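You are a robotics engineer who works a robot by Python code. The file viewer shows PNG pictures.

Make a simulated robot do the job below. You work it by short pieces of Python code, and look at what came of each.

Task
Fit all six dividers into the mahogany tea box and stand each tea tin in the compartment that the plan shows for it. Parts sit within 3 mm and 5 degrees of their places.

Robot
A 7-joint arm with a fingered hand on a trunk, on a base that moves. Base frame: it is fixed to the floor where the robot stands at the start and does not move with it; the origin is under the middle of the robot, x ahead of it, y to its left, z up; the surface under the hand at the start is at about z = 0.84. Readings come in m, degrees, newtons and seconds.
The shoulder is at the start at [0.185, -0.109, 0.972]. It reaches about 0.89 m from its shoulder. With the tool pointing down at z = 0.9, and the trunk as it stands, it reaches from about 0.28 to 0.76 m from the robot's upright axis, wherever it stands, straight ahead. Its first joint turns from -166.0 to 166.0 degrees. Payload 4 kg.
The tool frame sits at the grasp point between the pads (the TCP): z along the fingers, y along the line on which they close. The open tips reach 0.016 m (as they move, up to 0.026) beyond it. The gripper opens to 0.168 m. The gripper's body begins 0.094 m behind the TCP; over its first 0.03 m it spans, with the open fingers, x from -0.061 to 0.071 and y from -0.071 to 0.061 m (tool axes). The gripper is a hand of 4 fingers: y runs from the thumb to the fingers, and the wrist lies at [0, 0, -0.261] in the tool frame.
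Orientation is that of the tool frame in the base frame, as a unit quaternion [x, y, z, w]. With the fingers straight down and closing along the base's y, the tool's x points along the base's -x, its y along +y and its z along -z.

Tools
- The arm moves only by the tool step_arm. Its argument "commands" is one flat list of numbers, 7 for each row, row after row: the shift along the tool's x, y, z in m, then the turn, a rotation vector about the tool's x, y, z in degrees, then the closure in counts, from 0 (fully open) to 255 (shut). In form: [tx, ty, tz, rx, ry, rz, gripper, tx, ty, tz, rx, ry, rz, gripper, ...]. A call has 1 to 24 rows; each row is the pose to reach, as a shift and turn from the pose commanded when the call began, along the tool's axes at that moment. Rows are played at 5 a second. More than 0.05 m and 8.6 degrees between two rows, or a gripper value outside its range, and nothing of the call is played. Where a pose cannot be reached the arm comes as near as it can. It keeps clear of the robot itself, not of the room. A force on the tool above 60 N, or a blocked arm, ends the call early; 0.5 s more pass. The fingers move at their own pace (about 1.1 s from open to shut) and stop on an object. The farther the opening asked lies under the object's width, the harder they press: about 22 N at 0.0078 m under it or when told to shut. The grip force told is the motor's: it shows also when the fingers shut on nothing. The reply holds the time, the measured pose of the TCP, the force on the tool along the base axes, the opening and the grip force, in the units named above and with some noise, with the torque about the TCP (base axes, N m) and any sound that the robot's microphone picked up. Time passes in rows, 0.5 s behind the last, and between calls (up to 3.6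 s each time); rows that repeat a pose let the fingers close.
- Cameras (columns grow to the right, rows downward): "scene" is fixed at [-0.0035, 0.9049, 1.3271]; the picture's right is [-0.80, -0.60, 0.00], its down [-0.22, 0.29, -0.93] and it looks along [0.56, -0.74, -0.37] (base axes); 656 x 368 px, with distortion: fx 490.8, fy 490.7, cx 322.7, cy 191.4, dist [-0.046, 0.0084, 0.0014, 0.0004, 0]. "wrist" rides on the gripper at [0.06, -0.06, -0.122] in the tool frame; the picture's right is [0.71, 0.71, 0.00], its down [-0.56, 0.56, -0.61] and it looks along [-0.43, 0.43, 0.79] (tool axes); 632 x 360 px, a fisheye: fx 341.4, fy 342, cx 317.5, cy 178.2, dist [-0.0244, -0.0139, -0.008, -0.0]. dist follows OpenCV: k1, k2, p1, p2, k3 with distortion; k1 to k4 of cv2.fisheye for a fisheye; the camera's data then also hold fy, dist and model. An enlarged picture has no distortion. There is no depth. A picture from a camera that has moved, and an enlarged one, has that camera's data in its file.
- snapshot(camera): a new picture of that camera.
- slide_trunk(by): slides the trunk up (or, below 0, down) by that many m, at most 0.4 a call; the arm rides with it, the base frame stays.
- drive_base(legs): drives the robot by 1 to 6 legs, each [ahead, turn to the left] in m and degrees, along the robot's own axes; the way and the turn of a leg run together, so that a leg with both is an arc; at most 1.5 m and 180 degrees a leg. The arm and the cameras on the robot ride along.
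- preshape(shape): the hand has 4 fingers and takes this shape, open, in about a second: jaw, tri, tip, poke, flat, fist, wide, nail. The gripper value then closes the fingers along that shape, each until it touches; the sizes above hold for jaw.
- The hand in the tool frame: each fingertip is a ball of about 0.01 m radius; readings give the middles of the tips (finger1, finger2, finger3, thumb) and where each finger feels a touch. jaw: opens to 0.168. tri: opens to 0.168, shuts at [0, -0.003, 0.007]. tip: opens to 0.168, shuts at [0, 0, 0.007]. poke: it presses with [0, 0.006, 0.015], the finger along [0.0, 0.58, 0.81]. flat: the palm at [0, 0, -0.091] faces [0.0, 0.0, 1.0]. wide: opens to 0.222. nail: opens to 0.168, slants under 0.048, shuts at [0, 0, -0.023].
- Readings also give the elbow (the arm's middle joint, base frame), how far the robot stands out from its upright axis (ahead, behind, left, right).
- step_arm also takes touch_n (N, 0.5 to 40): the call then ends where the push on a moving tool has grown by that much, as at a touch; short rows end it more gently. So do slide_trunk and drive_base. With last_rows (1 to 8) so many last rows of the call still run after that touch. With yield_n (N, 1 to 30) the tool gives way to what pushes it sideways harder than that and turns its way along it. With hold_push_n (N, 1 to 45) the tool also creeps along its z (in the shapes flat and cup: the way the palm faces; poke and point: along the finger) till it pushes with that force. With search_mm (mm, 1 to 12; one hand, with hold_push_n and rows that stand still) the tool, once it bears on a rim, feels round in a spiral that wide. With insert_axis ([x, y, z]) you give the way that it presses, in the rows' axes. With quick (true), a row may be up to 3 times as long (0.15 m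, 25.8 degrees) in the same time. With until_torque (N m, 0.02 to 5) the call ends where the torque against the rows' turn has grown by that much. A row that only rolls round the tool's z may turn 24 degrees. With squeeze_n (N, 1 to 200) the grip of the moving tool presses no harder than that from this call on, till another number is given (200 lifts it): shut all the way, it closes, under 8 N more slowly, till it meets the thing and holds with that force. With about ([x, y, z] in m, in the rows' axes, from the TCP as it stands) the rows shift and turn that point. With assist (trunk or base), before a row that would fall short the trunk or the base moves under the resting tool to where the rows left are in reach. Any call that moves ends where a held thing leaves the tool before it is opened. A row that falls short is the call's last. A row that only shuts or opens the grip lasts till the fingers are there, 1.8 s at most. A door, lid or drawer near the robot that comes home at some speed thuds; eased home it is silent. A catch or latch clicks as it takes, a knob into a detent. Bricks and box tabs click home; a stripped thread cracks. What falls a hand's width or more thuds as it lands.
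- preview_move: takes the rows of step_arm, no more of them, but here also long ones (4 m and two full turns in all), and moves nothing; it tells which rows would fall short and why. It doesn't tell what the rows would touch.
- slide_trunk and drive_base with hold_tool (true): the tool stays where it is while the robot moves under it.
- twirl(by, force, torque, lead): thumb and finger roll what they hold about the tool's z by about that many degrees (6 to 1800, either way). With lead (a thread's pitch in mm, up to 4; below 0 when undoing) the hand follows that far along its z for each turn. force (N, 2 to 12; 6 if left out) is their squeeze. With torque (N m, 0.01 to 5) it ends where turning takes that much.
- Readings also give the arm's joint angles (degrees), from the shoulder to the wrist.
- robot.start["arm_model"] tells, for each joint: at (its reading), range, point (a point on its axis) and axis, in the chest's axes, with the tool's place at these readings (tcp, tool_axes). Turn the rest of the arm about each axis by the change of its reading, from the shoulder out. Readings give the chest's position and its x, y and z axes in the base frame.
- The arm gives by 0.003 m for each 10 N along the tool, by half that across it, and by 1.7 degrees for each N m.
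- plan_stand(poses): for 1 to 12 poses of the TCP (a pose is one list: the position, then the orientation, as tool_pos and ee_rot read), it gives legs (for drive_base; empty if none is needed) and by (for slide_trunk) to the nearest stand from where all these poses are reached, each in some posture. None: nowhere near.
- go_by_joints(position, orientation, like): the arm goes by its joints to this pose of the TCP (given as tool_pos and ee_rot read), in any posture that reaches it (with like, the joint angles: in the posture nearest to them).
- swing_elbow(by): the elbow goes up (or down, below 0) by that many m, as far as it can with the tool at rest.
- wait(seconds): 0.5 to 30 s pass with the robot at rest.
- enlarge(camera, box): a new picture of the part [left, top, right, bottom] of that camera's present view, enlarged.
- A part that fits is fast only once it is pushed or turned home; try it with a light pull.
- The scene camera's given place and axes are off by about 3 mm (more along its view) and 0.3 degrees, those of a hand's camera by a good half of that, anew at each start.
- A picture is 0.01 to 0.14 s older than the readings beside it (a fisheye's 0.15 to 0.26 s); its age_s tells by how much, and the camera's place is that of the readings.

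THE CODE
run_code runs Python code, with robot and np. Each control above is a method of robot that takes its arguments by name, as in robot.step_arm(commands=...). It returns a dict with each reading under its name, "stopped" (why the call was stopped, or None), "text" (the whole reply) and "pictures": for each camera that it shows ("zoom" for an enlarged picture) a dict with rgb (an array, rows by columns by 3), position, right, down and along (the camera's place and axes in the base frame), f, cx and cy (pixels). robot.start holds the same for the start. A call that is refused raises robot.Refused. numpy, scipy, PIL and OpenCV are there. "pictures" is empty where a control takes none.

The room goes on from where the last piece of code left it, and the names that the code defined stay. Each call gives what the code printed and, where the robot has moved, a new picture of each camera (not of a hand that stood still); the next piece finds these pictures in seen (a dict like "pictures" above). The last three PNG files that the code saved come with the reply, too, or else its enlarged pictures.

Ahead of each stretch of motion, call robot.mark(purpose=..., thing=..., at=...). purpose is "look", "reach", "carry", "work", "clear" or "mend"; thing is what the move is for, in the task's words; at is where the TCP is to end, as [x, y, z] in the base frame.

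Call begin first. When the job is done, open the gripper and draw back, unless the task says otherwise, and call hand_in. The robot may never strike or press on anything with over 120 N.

Request:
begin()

```text
The code runs in /workdir/runs/start0.
time: 0.0
tool_pos: [0.4855, -0.0522, 1.1306]
ee_rot: [-0.001, 1.0, 0.0, 0.0]
contact_force: [0.3, -0.4, 0.3]
ft_torque: [0.01, -0.05, -0.01]
grip_width: 0.1679
grip_force: 0.1
shape: jaw
fingertips: [[0.0921, 0.0001, 0.0066], [0.0004, 0.0934, 0.0068], [-0.0923, 0.0, 0.0071], [0.0007, -0.0936, 0.0067]]
joint angles: [41.2, -52.0, -1.9, 83.7, -0.2, 98.1, -78.9]
elbow: [0.2109, -0.1045, 1.3148]
trunk travel left (down, up): [-0.536, 0.054]
robot x, y, heading: [0.0005, -0.0011, -0.2]
stands out: [0.59, 0.255, 0.267, 0.267]
chest position: [0.0007, 0.0001, 1.0514]
chest axes: [[1.0, 0.0, 0.0], [0.0, 1.0, 0.0], [0.0, 0.0, 1.0]]
at 0 s; pictures: scene, wrist
```

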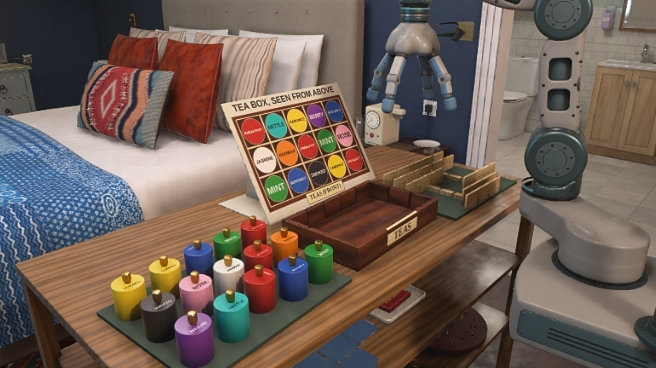

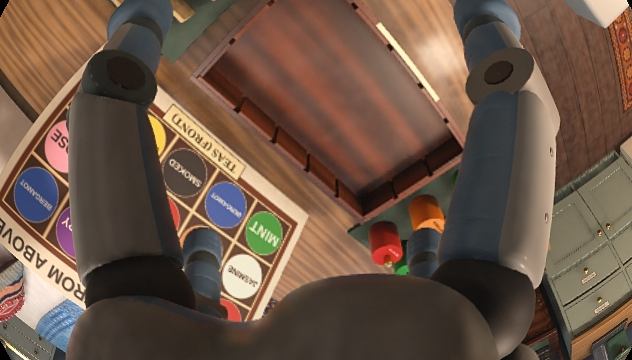

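```python
import json
print(robot.start.keys())
for k,v in robot.start.items():
    if k not in ('pictures','text'): print(k, v)
for k,v in robot.start['pictures'].items():
    print(k,{a:(b if a!='rgb' else b.shape) for a,b in v.items()})
r=robot.enlarge(camera='scene',box=[215,80,385,230])
print(r['text'])
r=robot.enlarge(camera='scene',box=[370,130,530,230])
r=robot.enlarge(camera='scene',box=[90,200,360,368])
print({a:(b if a!='rgb' else b.shape) for a,b in r['pictures']['zoom'].items()})
```

```text
dict_keys(['stopped', 'text', 'time', 'tool_pos', 'ee_rot', 'contact_force', 'ft_torque', 'grip_width', 'grip_force', 'shape', 'fingertips', 'joint angles', 'elbow', 'trunk travel left (down, up)', 'robot x, y, heading', 'stands out', 'chest position', 'chest axes', 'pictures', 'arm_model'])
stopped None
time 0.0
tool_pos [0.4855, -0.0522, 1.1306]
ee_rot [-0.001, 1.0, 0.0, 0.0]
contact_force [0.3, -0.4, 0.3]
ft_torque [0.01, -0.05, -0.01]
grip_width 0.1679
grip_force 0.1
shape jaw
fingertips [[0.0921, 0.0001, 0.0066], [0.0004, 0.0934, 0.0068], [-0.0923, 0.0, 0.0071], [0.0007, -0.0936, 0.0067]]
joint angles [41.2, -52.0, -1.9, 83.7, -0.2, 98.1, -78.9]
elbow [0.2109, -0.1045, 1.3148]
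trunk travel left (down, up) [-0.536, 0.054]
robot x, y, heading [0.0005, -0.0011, -0.2]
stands out [0.59, 0.255, 0.267, 0.267]
chest position [0.0007, 0.0001, 1.0514]
chest axes [[1.0, 0.0, 0.0], [0.0, 1.0, 0.0], [0.0, 0.0, 1.0]]
arm_model {'at': [41.19, -52.05, -1.86, 83.72, -0.2, 98.14, -78.94], 'range': [[-164.0, 164.0], [-135.0, 135.0], [-84.0, 118.0], [2.0, 147.0], [-84.0, 84.0], [-115.0, 115.0], [-172.0, 172.0]], 'point': [[0.06, 0.0, -0.1597], [0.1849, -0.1093, -0.0797], [0.1849, -0.1093, 0.0001], [0.2119, -0.1041, 0.2634], [0.4125, -0.0657, 0.3289], [0.4853, -0.0514, 0.3395], [0.4853, -0.0515, 0.2695]], 'axis': [[0.0, 0.0, -1.0], [0.0, 0.0, -1.0], [-0.1884, 0.9821, 0.0], [-0.1884, 0.9821, 0.0], [0.139, 0.0267, -0.9899], [-0.1918, 0.9814, -0.0005], [0.0001, -0.0005, -1.0]], 'slides': [False, False, False, False, False, False, False], 'tcp': [0.4853, -0.0516, 0.0787], 'tool_axes': [[-1.0, 0.0001, -0.0001], [0.0001, 1.0, -0.0005], [0.0001, -0.0005, -1.0]]}
scene {'position': array([-0.0035,  0.9049,  1.3271]), 'right': array([-0.7977, -0.6031,  0.    ]), 'down': array([-0.2219,  0.2935, -0.9299]), 'along': array([ 0.5608, -0.7417, -0.3679]), 'f': 490.8, 'cx': 322.7, 'cy': 191.4, 'fy': 490.7, 'dist': array([-0.046 ,  0.0084,  0.0014,  0.0004,  0.    ]), 'model': 'radial', 'age_s': 0.113, 'rgb': (368, 656, 3)}
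wrist {'position': array([ 0.4246, -0.1124,  1.2516]), 'right': array([-0.7065,  0.7077,  0.001 ]), 'down': array([0.5584, 0.5566, 0.6153]), 'along': array([ 0.4348,  0.4352, -0.7883]), 'f': 341.4, 'cx': 317.5, 'cy': 178.2, 'fy': 342.0, 'dist': array([-0.0244, -0.0139, -0.008 , -0.    ]), 'model': 'fisheye', 'age_s': 0.21, 'rgb': (360, 632, 3)}
2.48 times; it has an f, cx and cy of its own
{'position': array([-0.0035,  0.9049,  1.3271]), 'right': array([-0.7977, -0.6031,  0.    ]), 'down': array([-0.2219,  0.2935, -0.9299]), 'along': array([ 0.5608, -0.7417, -0.3679]), 'f': 1073.7, 'cx': 545.4, 'cy': -18.8, 'age_s': 0.113, 'rgb': (373, 656, 3)}
at 0 s; pictures: 002_zoom.png, 003_zoom.png, 004_zoom.png
```

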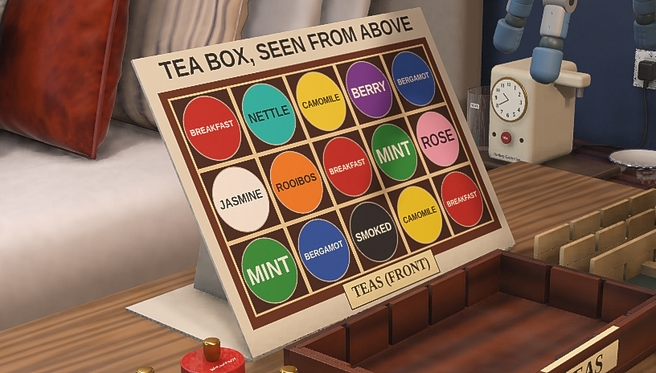

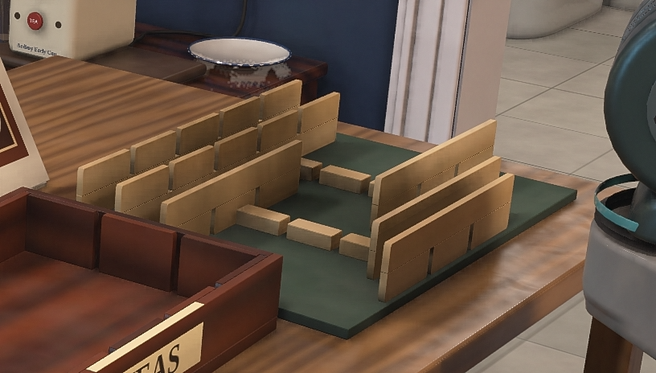

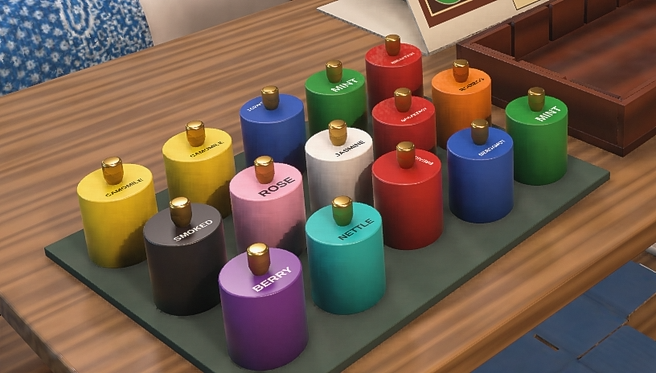

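```python
from PIL import Image, ImageDraw
import cv2
def save(img,name):
    Image.fromarray(np.asarray(img).astype(np.uint8)).save(name)
def zoom(cam,box):
    return robot.enlarge(camera=cam,box=box)['pictures']['zoom']
Z={}
Z['rackL']=zoom('scene',[375,140,475,200])
Z['rackR']=zoom('scene',[430,150,530,225])
Z['box']=zoom('scene',[275,170,445,280])
for k in Z: print(k,Z[k]['f'],Z[k]['cx'],Z[k]['cy'],Z[k]['rgb'].shape)
```

```text
rackL 3034.1 -306.6 319.5 (373, 656, 3)
rackR 2420.4 -452.5 206.4 (373, 656, 3)
box 1657.9 201.3 72.7 (373, 656, 3)
at 0 s; pictures: 005_zoom.png, 006_zoom.png, 007_zoom.png
```

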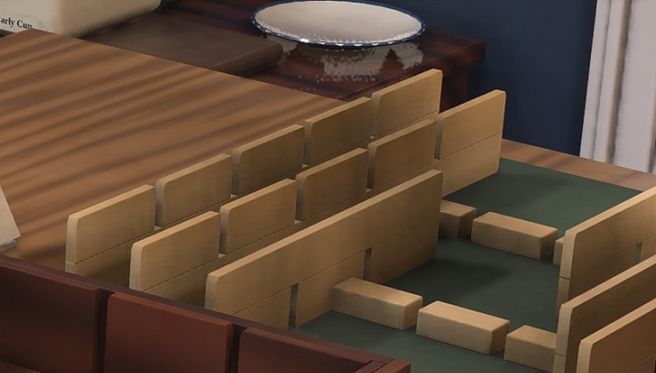

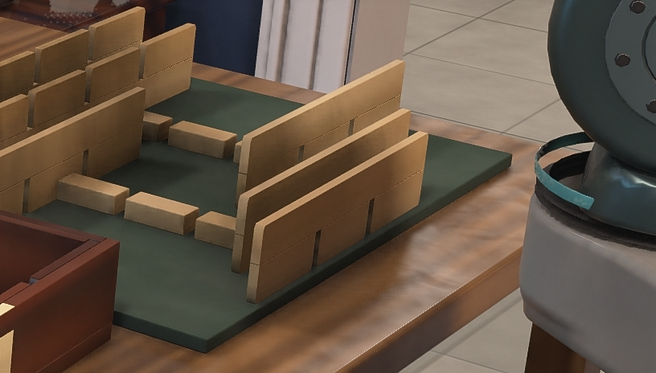

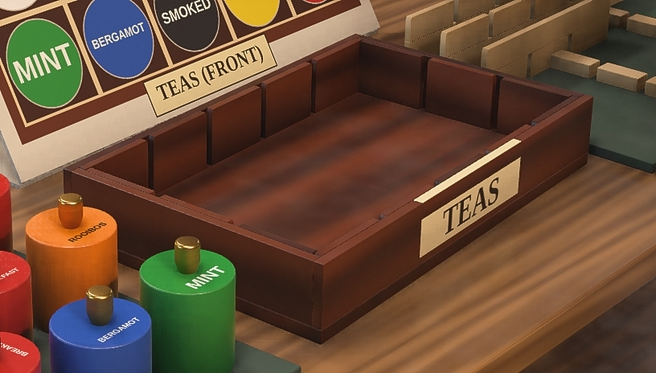

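```python
def cam(p):
    R=np.array([p['right'],p['down'],p['along']],float)
    u,s,vt=np.linalg.svd(R); R=u@vt
    return np.array(p['position'],float),R
def ray(p,uv):
    c,R=cam(p)
    uv=np.array(uv,float).reshape(-1,1,2)
    K=np.array([[p['f'],0,p['cx']],[0,p.get('fy',p['f']),p['cy']],[0,0,1]])
    if p.get('model')=='fisheye':
        n=cv2.fisheye.undistortPoints(uv,K,np.array(p['dist'],float))
    elif p.get('model')=='radial':
        n=cv2.undistortPoints(uv,K,np.array(p['dist'],float))
    else:
        n=cv2.undistortPoints(uv,K,None)
    n=n.reshape(-1,2); d=np.c_[n,np.ones(len(n))]@R
    return c,d/np.linalg.norm(d,axis=1)[:,None]
def onz(p,uv,z):
    c,d=ray(p,uv); t=(z-c[2])/d[:,2]
    return (c+d*t[:,None]).squeeze()
def proj(p,X):
    c,R=cam(p); X=np.array(X,float).reshape(-1,3); Y=(X-c)@R.T
    K=np.array([[p['f'],0,p['cx']],[0,p.get('fy',p['f']),p['cy']],[0,0,1]])
    if p.get('model')=='fisheye':
        r=np.hypot(Y[:,0],Y[:,1]); th=np.arctan2(r,Y[:,2]); k=p['dist']
        td=th*(1+k[0]*th**2+k[1]*th**4+k[2]*th**6+k[3]*th**8)
        n=Y[:,:2]*(td/np.maximum(r,1e-9))[:,None]
        return n*[K[0,0],K[1,1]]+K[:2,2]
    d=np.array(p['dist'],float) if p.get('model')=='radial' else np.zeros(5)
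    return cv2.projectPoints(Y,np.zeros(3),np.zeros(3),K,d)[0].reshape(-1,2)
def tri(obs):
    A=np.zeros((3,3));b=np.zeros(3);L=[]
    for p,uv in obs:
        c,d=ray(p,uv);d=d[0];M=np.eye(3)-np.outer(d,d);A+=M;b+=M@c;L.append((c,M))
    X=np.linalg.solve(A,b)
    return X,[round(float(np.linalg.norm(M@(X-c))),4) for c,M in L]
def show(p,name,box=None,s=2,grid=50,pts=None,lines=None,gain=1):
    im=Image.fromarray(np.clip(255*(p['rgb']/255.)**(1/gain),0,255).astype(np.uint8))
    if box is None: box=[0,0,im.width,im.height]
    im=im.crop(box).resize((int((box[2]-box[0])*s),int((box[3]-box[1])*s)),Image.BICUBIC)
    d=ImageDraw.Draw(im)
    f=lambda u,v:((u+.5-box[0])*s-.5,(v+.5-box[1])*s-.5)
    if grid:
        for u in range(-(-box[0]//grid)*grid,box[2],grid):
            x=f(u,0)[0]; d.line([(x,0),(x,8)],fill=(0,255,255)); d.text((x+2,8),str(u),fill=(0,255,255))
            for v in range(-(-box[1]//grid)*grid,box[3],grid):
                x,y=f(u,v); d.point([(x,y),(x+1,y),(x-1,y),(x,y+1),(x,y-1)],fill=(0,255,255))
        for v in range(-(-box[1]//grid)*grid,box[3],grid):
            y=f(0,v)[1]; d.line([(0,y),(8,y)],fill=(0,255,255)); d.text((10,y-5),str(v),fill=(0,255,255))
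    if pts is not None:
        for u,v in proj(p,pts):
            x,y=f(u,v); d.ellipse([x-2,y-2,x+2,y+2],outline=(0,255,0))
    if lines is not None:
        for L in lines:
            L=np.array(L,float)
            P=np.concatenate([np.linspace(L[i],L[i+1],10 if len(L)<10 else 2) for i in range(len(L)-1)])
            d.line([f(u,v) for u,v in proj(p,P)],fill=(0,255,0))
    im.save(name)
S0=robot.start['pictures']['scene'];W0=robot.start['pictures']['wrist']
Z['wbox']=zoom('wrist',[170,0,490,240])
print({a:(b if a!='rgb' else b.shape) for a,b in Z['wbox'].items()})
show(Z['wbox'],'a.png',gain=1.4);show(Z['box'],'b.png',gain=1.4);show(W0,'c.png')
```

```text
{'position': array([ 0.4246, -0.1124,  1.2516]), 'right': array([-0.7065,  0.7077,  0.001 ]), 'down': array([0.5584, 0.5566, 0.6153]), 'along': array([ 0.4348,  0.4352, -0.7883]), 'f': 545.1, 'cx': 285.5, 'cy': 439.2, 'age_s': 0.21, 'rgb': (632, 632, 3)}
at 0 s; pictures: a.png, b.png, c.png
```

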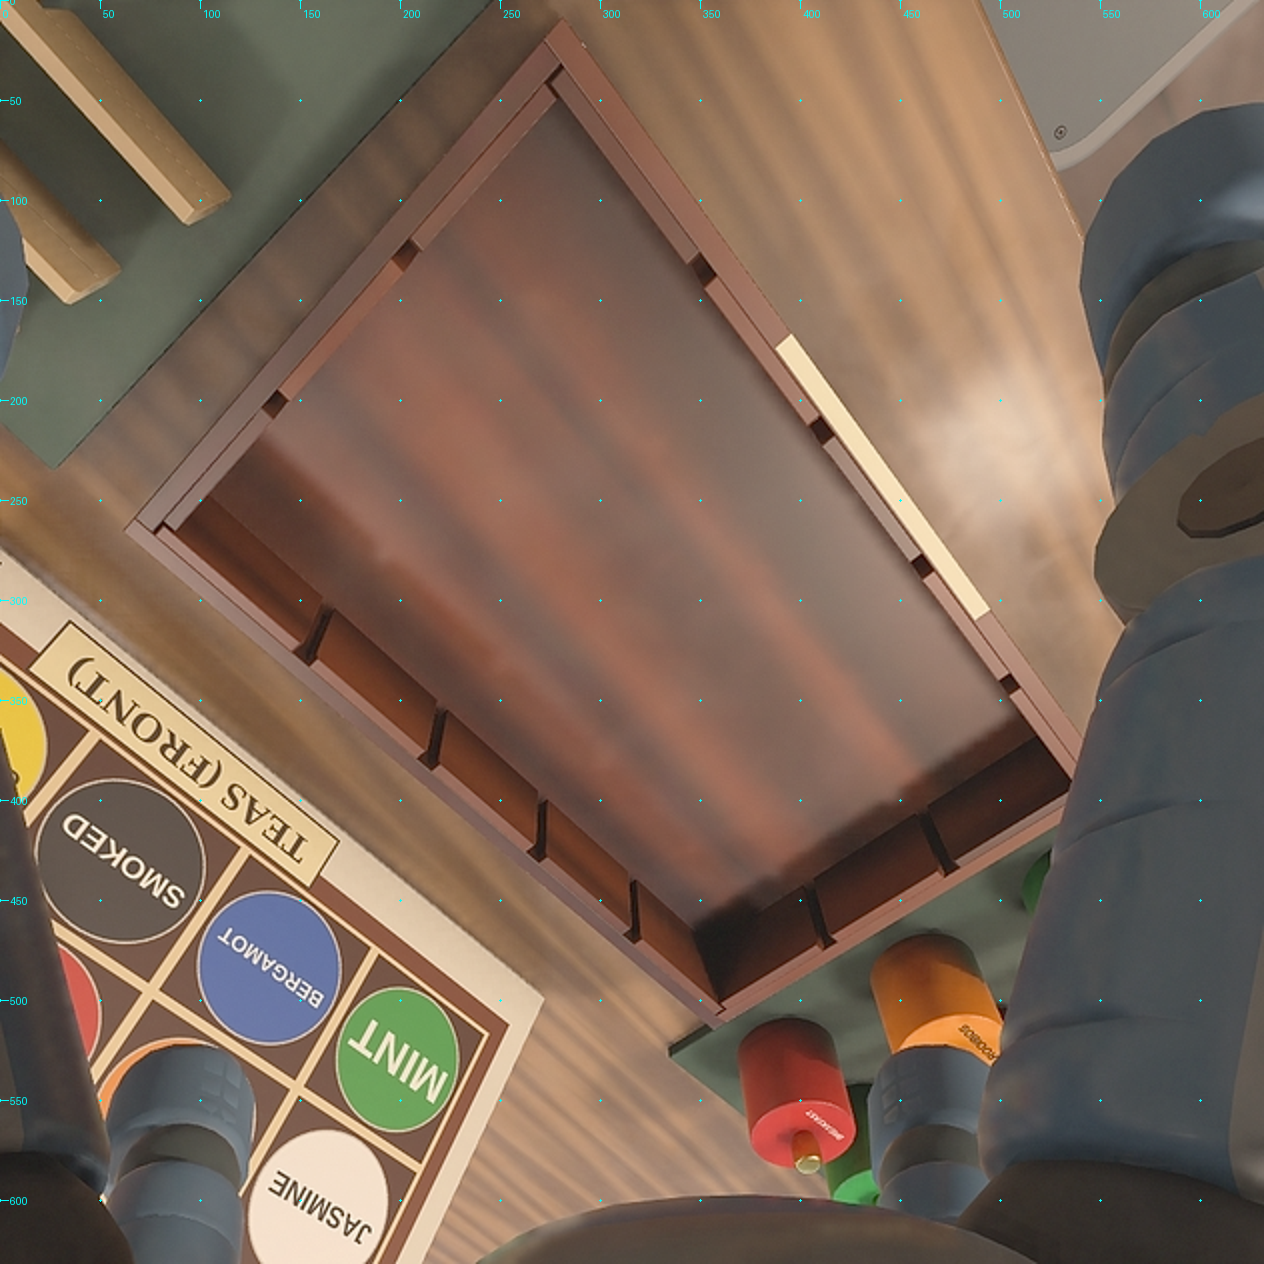

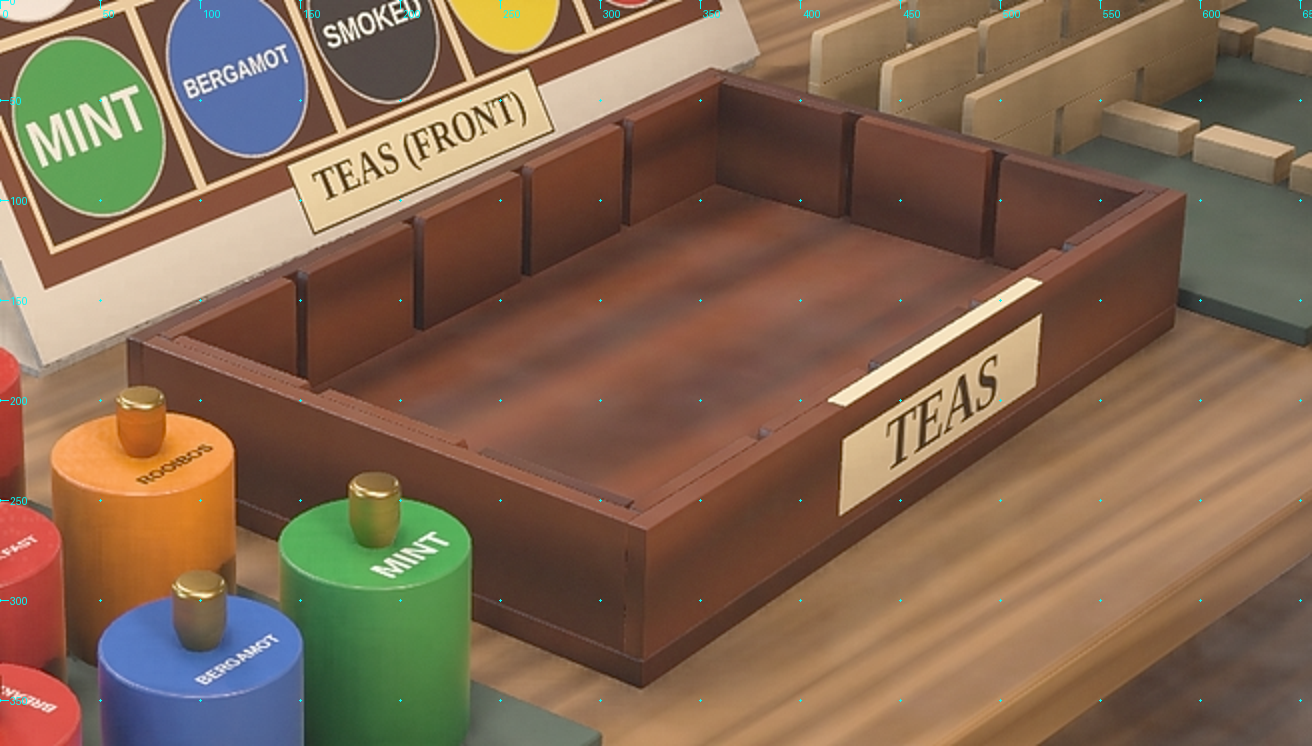

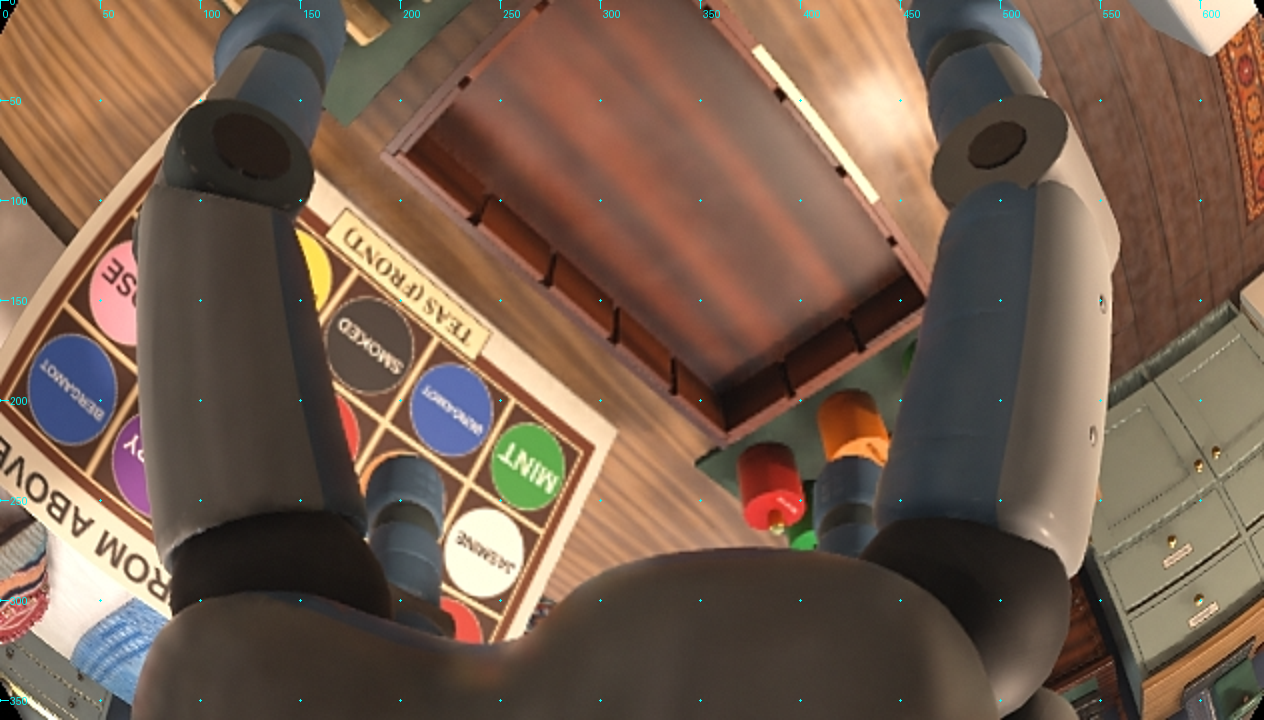

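```python
h=lambda u,v,s=2,o=(0,0):((u+.5)/s-.5+o[0],(v+.5)/s-.5+o[1])
np.set_printoptions(precision=4,suppress=True,linewidth=150)
for n,a,b in [('FR',(562,19),(1186,194)),('BR',(126,528),(714,68)),('BL',(722,1024),(127,340)),('plate1',(791,334),(1042,282)),('plate2',(990,610),(843,406)),
   ('g1 floor',(331,608),(626,224)),('g2',(442,709),(527,274)),('g3',(544,800),(420,329))]:
    print(n,*tri([(Z['wbox'],h(*a)),(Z['box'],h(*b))]))
for z in (0.885,0.89,0.895):
    print(z,onz(Z['box'],[h(1186,194),h(714,68),h(127,340),h(645,529)],z))
print(onz(Z['box'],[h(642,688),h(1175,326)],0.84))
```

```text
FR [ 0.4247 -0.1153  0.8849] [0.0001, 0.0001]
BR [ 0.6258 -0.125   0.8847] [0.0009, 0.0009]
BL [0.6374 0.2014 0.8865] [0.0, 0.0]
plate1 [ 0.4287 -0.0128  0.8865] [0.0004, 0.0004]
plate2 [0.4339 0.108  0.8873] [0.0008, 0.0008]
g1 floor [ 0.6177 -0.0523  0.8463] [0.0014, 0.0014]
g2 [0.6206 0.008  0.8466] [0.0017, 0.0017]
g3 [0.6227 0.0697 0.8472] [0.002, 0.002]
0.885 [[ 0.4245 -0.115   0.885 ]
 [ 0.624  -0.1237  0.885 ]
 [ 0.6395  0.199   0.885 ]
 [ 0.4401  0.2057  0.885 ]]
0.89 [[ 0.4197 -0.1034  0.89  ]
 [ 0.6169 -0.112   0.89  ]
 [ 0.6322  0.207   0.89  ]
 [ 0.4351  0.2136  0.89  ]]
0.895 [[ 0.4148 -0.0919  0.895 ]
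 [ 0.6098 -0.1004  0.895 ]
 [ 0.6249  0.215   0.895 ]
 [ 0.4301  0.2215  0.895 ]]
[[ 0.434   0.2143  0.84  ]
 [ 0.4191 -0.1034  0.84  ]]
at 0 s; pictures: none, as the robot has not moved
```

```python
Z['rackC']=zoom('scene',[410,160,510,217])
Z['wrack']=zoom('wrist',[130,0,290,70])
print({a:(b if a!='rgb' else b.shape) for a,b in Z['wrack'].items()})
show(Z['rackL'],'a.png',gain=1.2);show(Z['rackC'],'b.png',gain=1.2);show(Z['wrack'],'c.png')
```

```text
{'position': array([ 0.4246, -0.1124,  1.2516]), 'right': array([-0.7065,  0.7077,  0.001 ]), 'down': array([0.5584, 0.5566, 0.6153]), 'along': array([ 0.4348,  0.4352, -0.7883]), 'f': 1012.6, 'cx': 716.9, 'cy': 822.7, 'age_s': 0.21, 'rgb': (632, 632, 3)}
at 0 s; pictures: a.png, b.png, c.png
```

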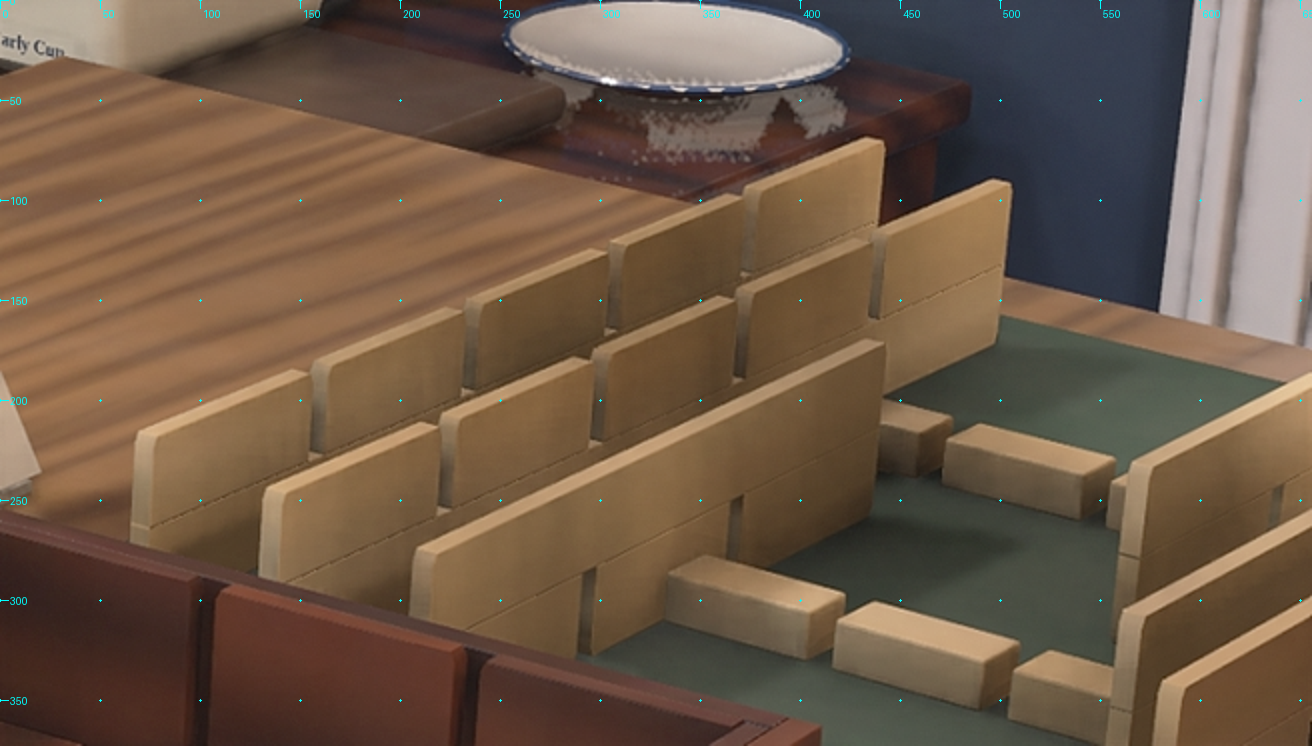

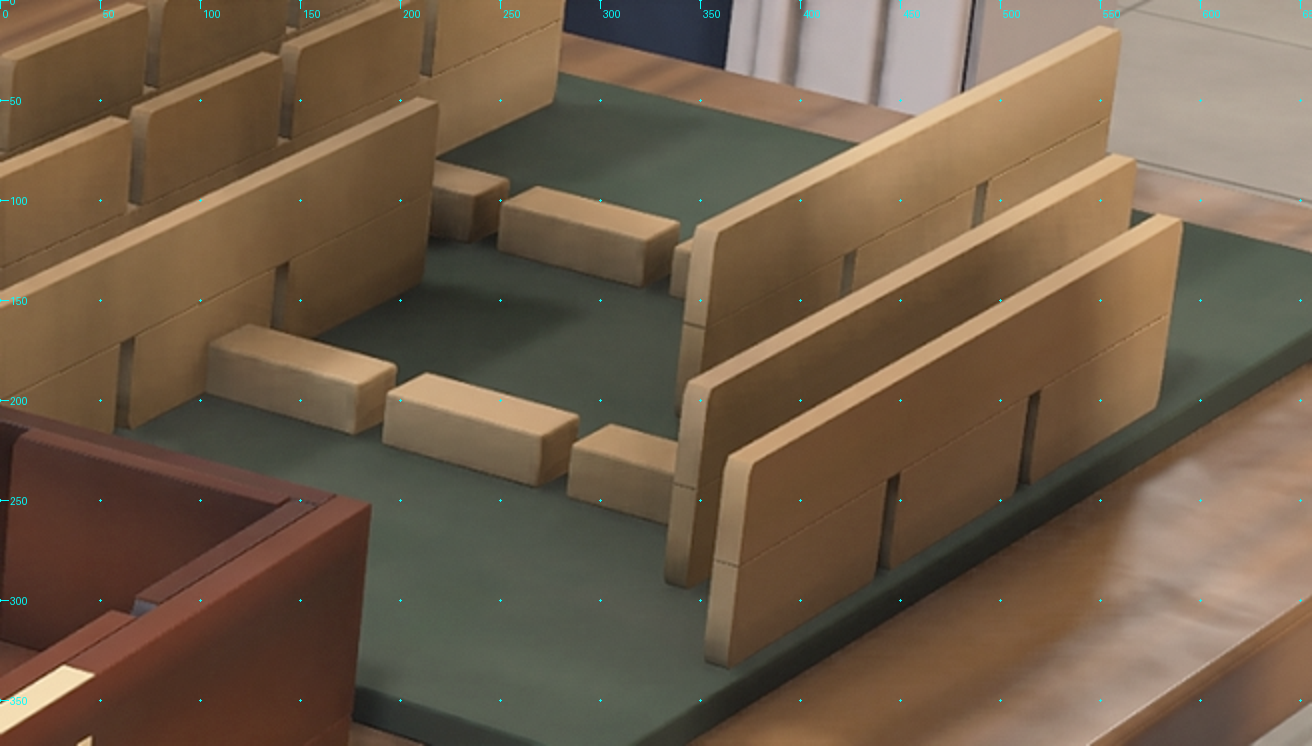

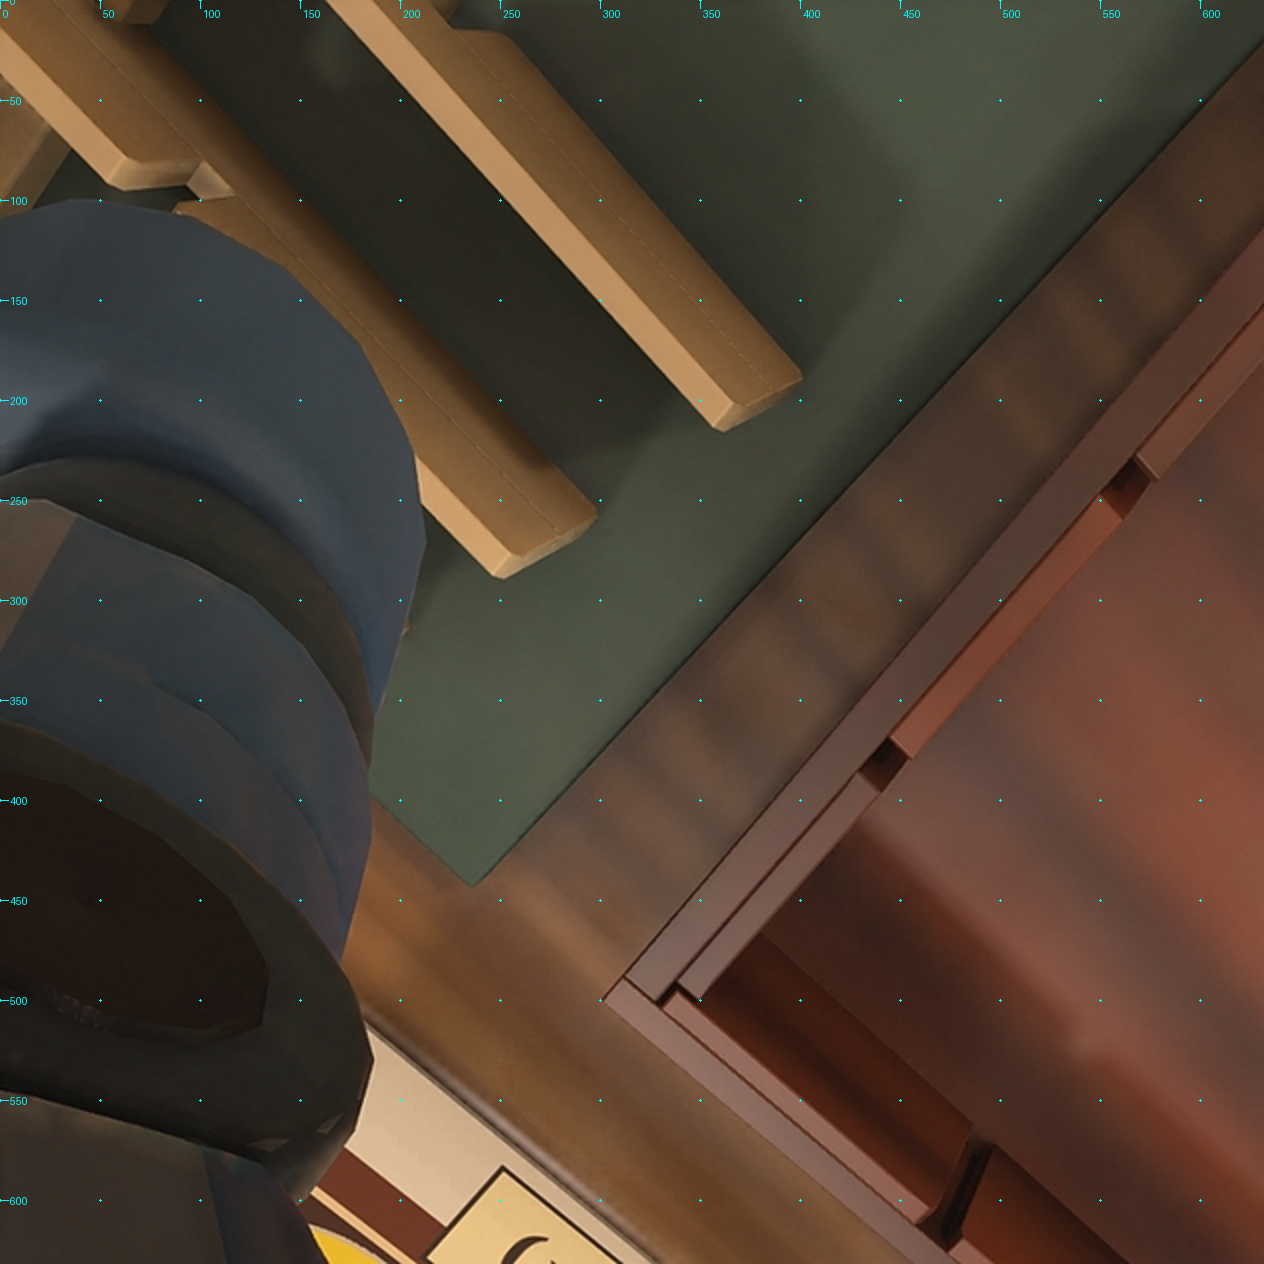

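```python
print('A top end',*tri([(Z['wrack'],h(722,412)),(Z['rackL'],h(428,547))]))
print('B top end',*tri([(Z['wrack'],h(500,559)),(Z['rackL'],h(277,487))]))
print('B slot bottom',*tri([(Z['wrack'],h(208,178)),(Z['rackL'],h(444,511))]))
for z in (0.885,0.89):
  print(z)
  for n,p,a,b in [('L1','rackL',(148,431),(874,139)),('L2','rackL',(277,487),(1000,181)),('S1','rackL',(428,547),(874,340)),('S2','rackC',(712,222),(1108,28)),('S3','rackC',(706,377),(1122,156)),('S4','rackC',(744,453),(1168,216))]:
    P=onz(Z[p],[h(*a),h(*b)],z); d=P[0]-P[1]
    print(n,P[0],P[1],P.mean(0),np.linalg.norm(d).round(4),np.degrees(np.arctan2(d[0],d[1])).round(2))
print('bottom S4',onz(Z['rackC'],[h(730,667),h(1157,407)],0.845))
print('blocks',onz(Z['rackC'],[h(205,393),h(353,434),h(383,442),h(538,487),h(568,495),h(498,248),h(641,287)],0.845))
```

```text
A top end [ 0.5329 -0.1608  0.8834] [0.0003, 0.0003]
B top end [ 0.5763 -0.1751  0.8828] [0.0003, 0.0003]
B slot bottom [ 0.569  -0.2383  0.8604] [0.0007, 0.0007]
0.885
L1 [ 0.6129 -0.1839  0.885 ] [ 0.5789 -0.4821  0.885 ] [ 0.5959 -0.333   0.885 ] 0.3002 6.5
L2 [ 0.5732 -0.1697  0.885 ] [ 0.5395 -0.4677  0.885 ] [ 0.5563 -0.3187  0.885 ] 0.2999 6.45
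S1 [ 0.5306 -0.1569  0.885 ] [ 0.5131 -0.3361  0.885 ] [ 0.5219 -0.2465  0.885 ] 0.18 5.57
S2 [ 0.4336 -0.298   0.885 ] [ 0.4125 -0.4732  0.885 ] [ 0.4231 -0.3856  0.885 ] 0.1764 6.85
S3 [ 0.4006 -0.2136  0.885 ] [ 0.3807 -0.3891  0.885 ] [ 0.3907 -0.3014  0.885 ] 0.1767 6.48
S4 [ 0.3799 -0.1805  0.885 ] [ 0.3605 -0.3578  0.885 ] [ 0.3702 -0.2691  0.885 ] 0.1783 6.23
0.89
L1 [ 0.6059 -0.1716  0.89  ] [ 0.5724 -0.4665  0.89  ] [ 0.5891 -0.319   0.89  ] 0.2968 6.5
L2 [ 0.5666 -0.1576  0.89  ] [ 0.5333 -0.4522  0.89  ] [ 0.55   -0.3049  0.89  ] 0.2965 6.45
S1 [ 0.5246 -0.1449  0.89  ] [ 0.5073 -0.3221  0.89  ] [ 0.5159 -0.2335  0.89  ] 0.178 5.57
S2 [ 0.4286 -0.2844  0.89  ] [ 0.4078 -0.4576  0.89  ] [ 0.4182 -0.371   0.89  ] 0.1744 6.85
S3 [ 0.3961 -0.2009  0.89  ] [ 0.3764 -0.3745  0.89  ] [ 0.3862 -0.2877  0.89  ] 0.1747 6.48
S4 [ 0.3756 -0.1682  0.89  ] [ 0.3564 -0.3435  0.89  ] [ 0.366  -0.2559  0.89  ] 0.1763 6.23
bottom S4 [[ 0.3755 -0.1741  0.845 ]
 [ 0.3564 -0.3545  0.845 ]]
blocks [[ 0.5165 -0.2433  0.845 ]
 [ 0.4822 -0.2406  0.845 ]
 [ 0.4754 -0.2402  0.845 ]
 [ 0.4404 -0.2364  0.845 ]
 [ 0.4339 -0.236   0.845 ]
 [ 0.5042 -0.3623  0.845 ]
 [ 0.4693 -0.3579  0.845 ]]
at 0 s; pictures: none, as the robot has not moved
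```

```python
import time
def Rz(a):
    a=np.radians(a);return np.array([[np.cos(a),-np.sin(a),0],[np.sin(a),np.cos(a),0],[0,0,1]])
def sample(pics,X):
    # X (...,3) -> rgb from the sharpest picture that holds the point
    sh=X.shape[:-1];X=X.reshape(-1,3);out=np.zeros((len(X),3),np.float32);best=np.zeros(len(X))
    for p in pics:
        c,R=cam(p);Y=(X-c)@R.T
        if p.get('model'): uv=proj(p,X)
        else: uv=Y[:,:2]/np.maximum(Y[:,2:],1e-6)*p['f']+[p['cx'],p['cy']]
        H,W=p['rgb'].shape[:2]
        ok=(Y[:,2]>0)&(uv[:,0]>=0)&(uv[:,0]<=W-1)&(uv[:,1]>=0)&(uv[:,1]<=H-1)&(p['f']>best)
        if not ok.any(): continue
        from scipy.ndimage import map_coordinates
        for ch in range(3): out[ok,ch]=map_coordinates(p['rgb'][...,ch].astype(np.float32),[uv[ok,1],uv[ok,0]],order=1)
        best[ok]=p['f']
    return out.reshape(*sh,3)
def ortho(pics,z,xr,yr,res=0.0003,name='a.png',org=(0,0),yaw=0,tick=0.02,gain=1.3,lines=None,circ=None):
    # top view: up = +x, left = +y (in the frame org,yaw)
    xs=np.arange(xr[1],xr[0],-res);ys=np.arange(yr[1],yr[0],-res)
    Xg,Yg=np.meshgrid(xs,ys,indexing='ij')
    P=np.stack([Xg,Yg,np.zeros_like(Xg)],-1)@Rz(yaw).T+[org[0],org[1],z]
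    a=sample(pics,P)
    im=Image.fromarray(np.clip(255*(a/255.)**(1/gain),0,255).astype(np.uint8));d=ImageDraw.Draw(im)
    f=lambda x,y:((yr[1]-y)/res,(xr[1]-x)/res)
    X=np.arange(np.ceil(xr[0]/tick),xr[1]/tick)*tick;Y=np.arange(np.ceil(yr[0]/tick),yr[1]/tick)*tick
    for x in X: v=f(x,0)[1];d.line([(0,v),(6,v)],fill=(0,255,255));d.text((8,v-5),'%.0f'%(x*1000),fill=(0,255,255))
    for y in Y: u=f(0,y)[0];d.line([(u,0),(u,6)],fill=(0,255,255));d.text((u-8,8),'%.0f'%(y*1000),fill=(0,255,255))
    for x in X:
        for y in Y: u,v=f(x,y);d.point([(u,v),(u+1,v),(u-1,v),(u,v+1),(u,v-1)],fill=(0,255,255))
    for L in lines or []: d.line([f(*q[:2]) for q in L],fill=(0,255,0))
    for x,y,r in circ or []:
        u,v=f(x,y);d.ellipse([u-r/res,v-r/res,u+r/res,v+r/res],outline=(0,255,0))
    if name: im.save(name)
    return im
def zat(camn,ref,X,half):
    u,v=proj(ref,X)[0];H,W=ref['rgb'].shape[:2]
    u=np.clip(u,half,W-half);v=np.clip(v,half*0.6,H-half*0.6)
    return zoom(camn,[int(u-half),int(v-half*0.6),int(u+half),int(v+half*0.6)])
V0=[Z['wbox'],Z['wrack']]
for X in [(0.53,-0.11,0.885),(0.44,-0.1,0.885),(0.43,0.0,0.885),(0.435,0.1,0.885),(0.44,0.18,0.885),(0.54,0.2,0.885),(0.63,0.18,0.885),(0.63,0.07,0.885),(0.625,-0.03,0.885),(0.61,-0.11,0.885)]:
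    V0.append(zat('wrist',W0,X,50))
print([round(p['f']) for p in V0])
ortho(V0,0.885,(-0.12,0.12),(-0.18,0.18),res=0.00025,org=(0.5315,0.043),yaw=-2.4)
```

```text
[545, 1013, 1802, 1922, 1802, 1740, 1672, 1943, 2080, 2127, 1990, 1725]
at 0 s; pictures: a.png
```

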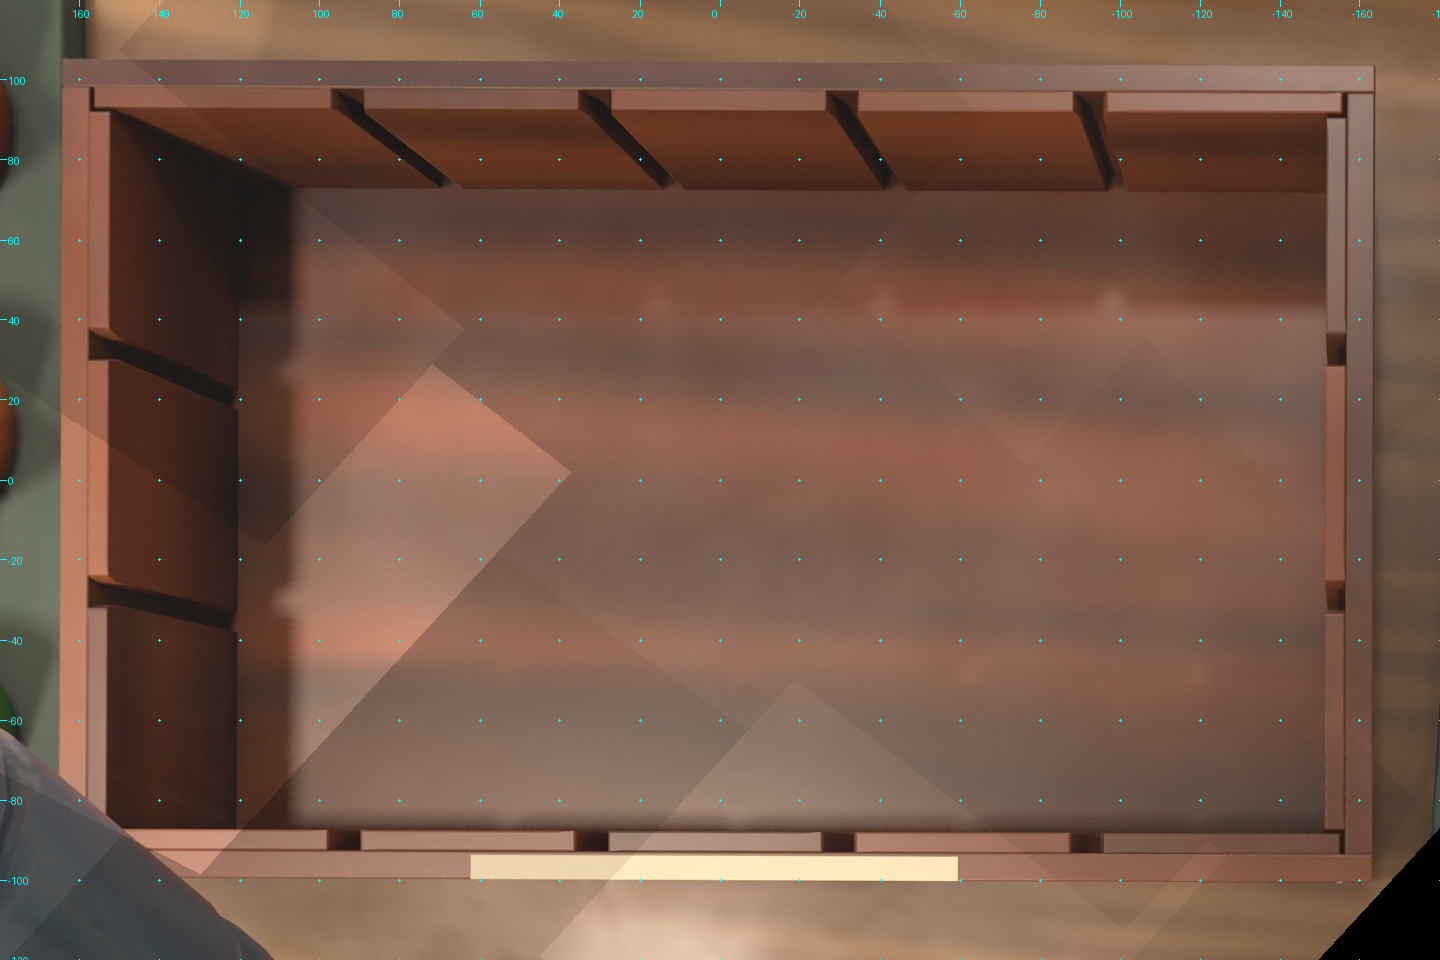

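```python
r=robot.snapshot(camera='wrist');print(r['text'],r.keys());p=r['pictures']['wrist'];print(p['position'],p['right'],p['down'],p['along'])
r=robot.snapshot(camera='wrist');p=r['pictures']['wrist'];print(p['position'],p['right'],p['down'],p['along'])
Z['t1']=zoom('scene',[200,205,345,300]);Z['t2']=zoom('scene',[100,245,255,368]);Z['t3']=zoom('scene',[165,230,295,330])
show(Z['t1'],'a.png',gain=1.1);show(Z['t2'],'b.png',gain=1.1);show(Z['t3'],'c.png',gain=1.1)
```

```text
taken dict_keys(['stopped', 'text', 'taken', 'pictures'])
[ 0.4246 -0.1124  1.2516] [-0.7065  0.7077  0.001 ] [0.5584 0.5566 0.6153] [ 0.4348  0.4352 -0.7883]
[ 0.4246 -0.1124  1.2516] [-0.7065  0.7077  0.001 ] [0.5584 0.5566 0.6153] [ 0.4348  0.4352 -0.7883]
at 0 s; pictures: a.png, b.png, c.png
```

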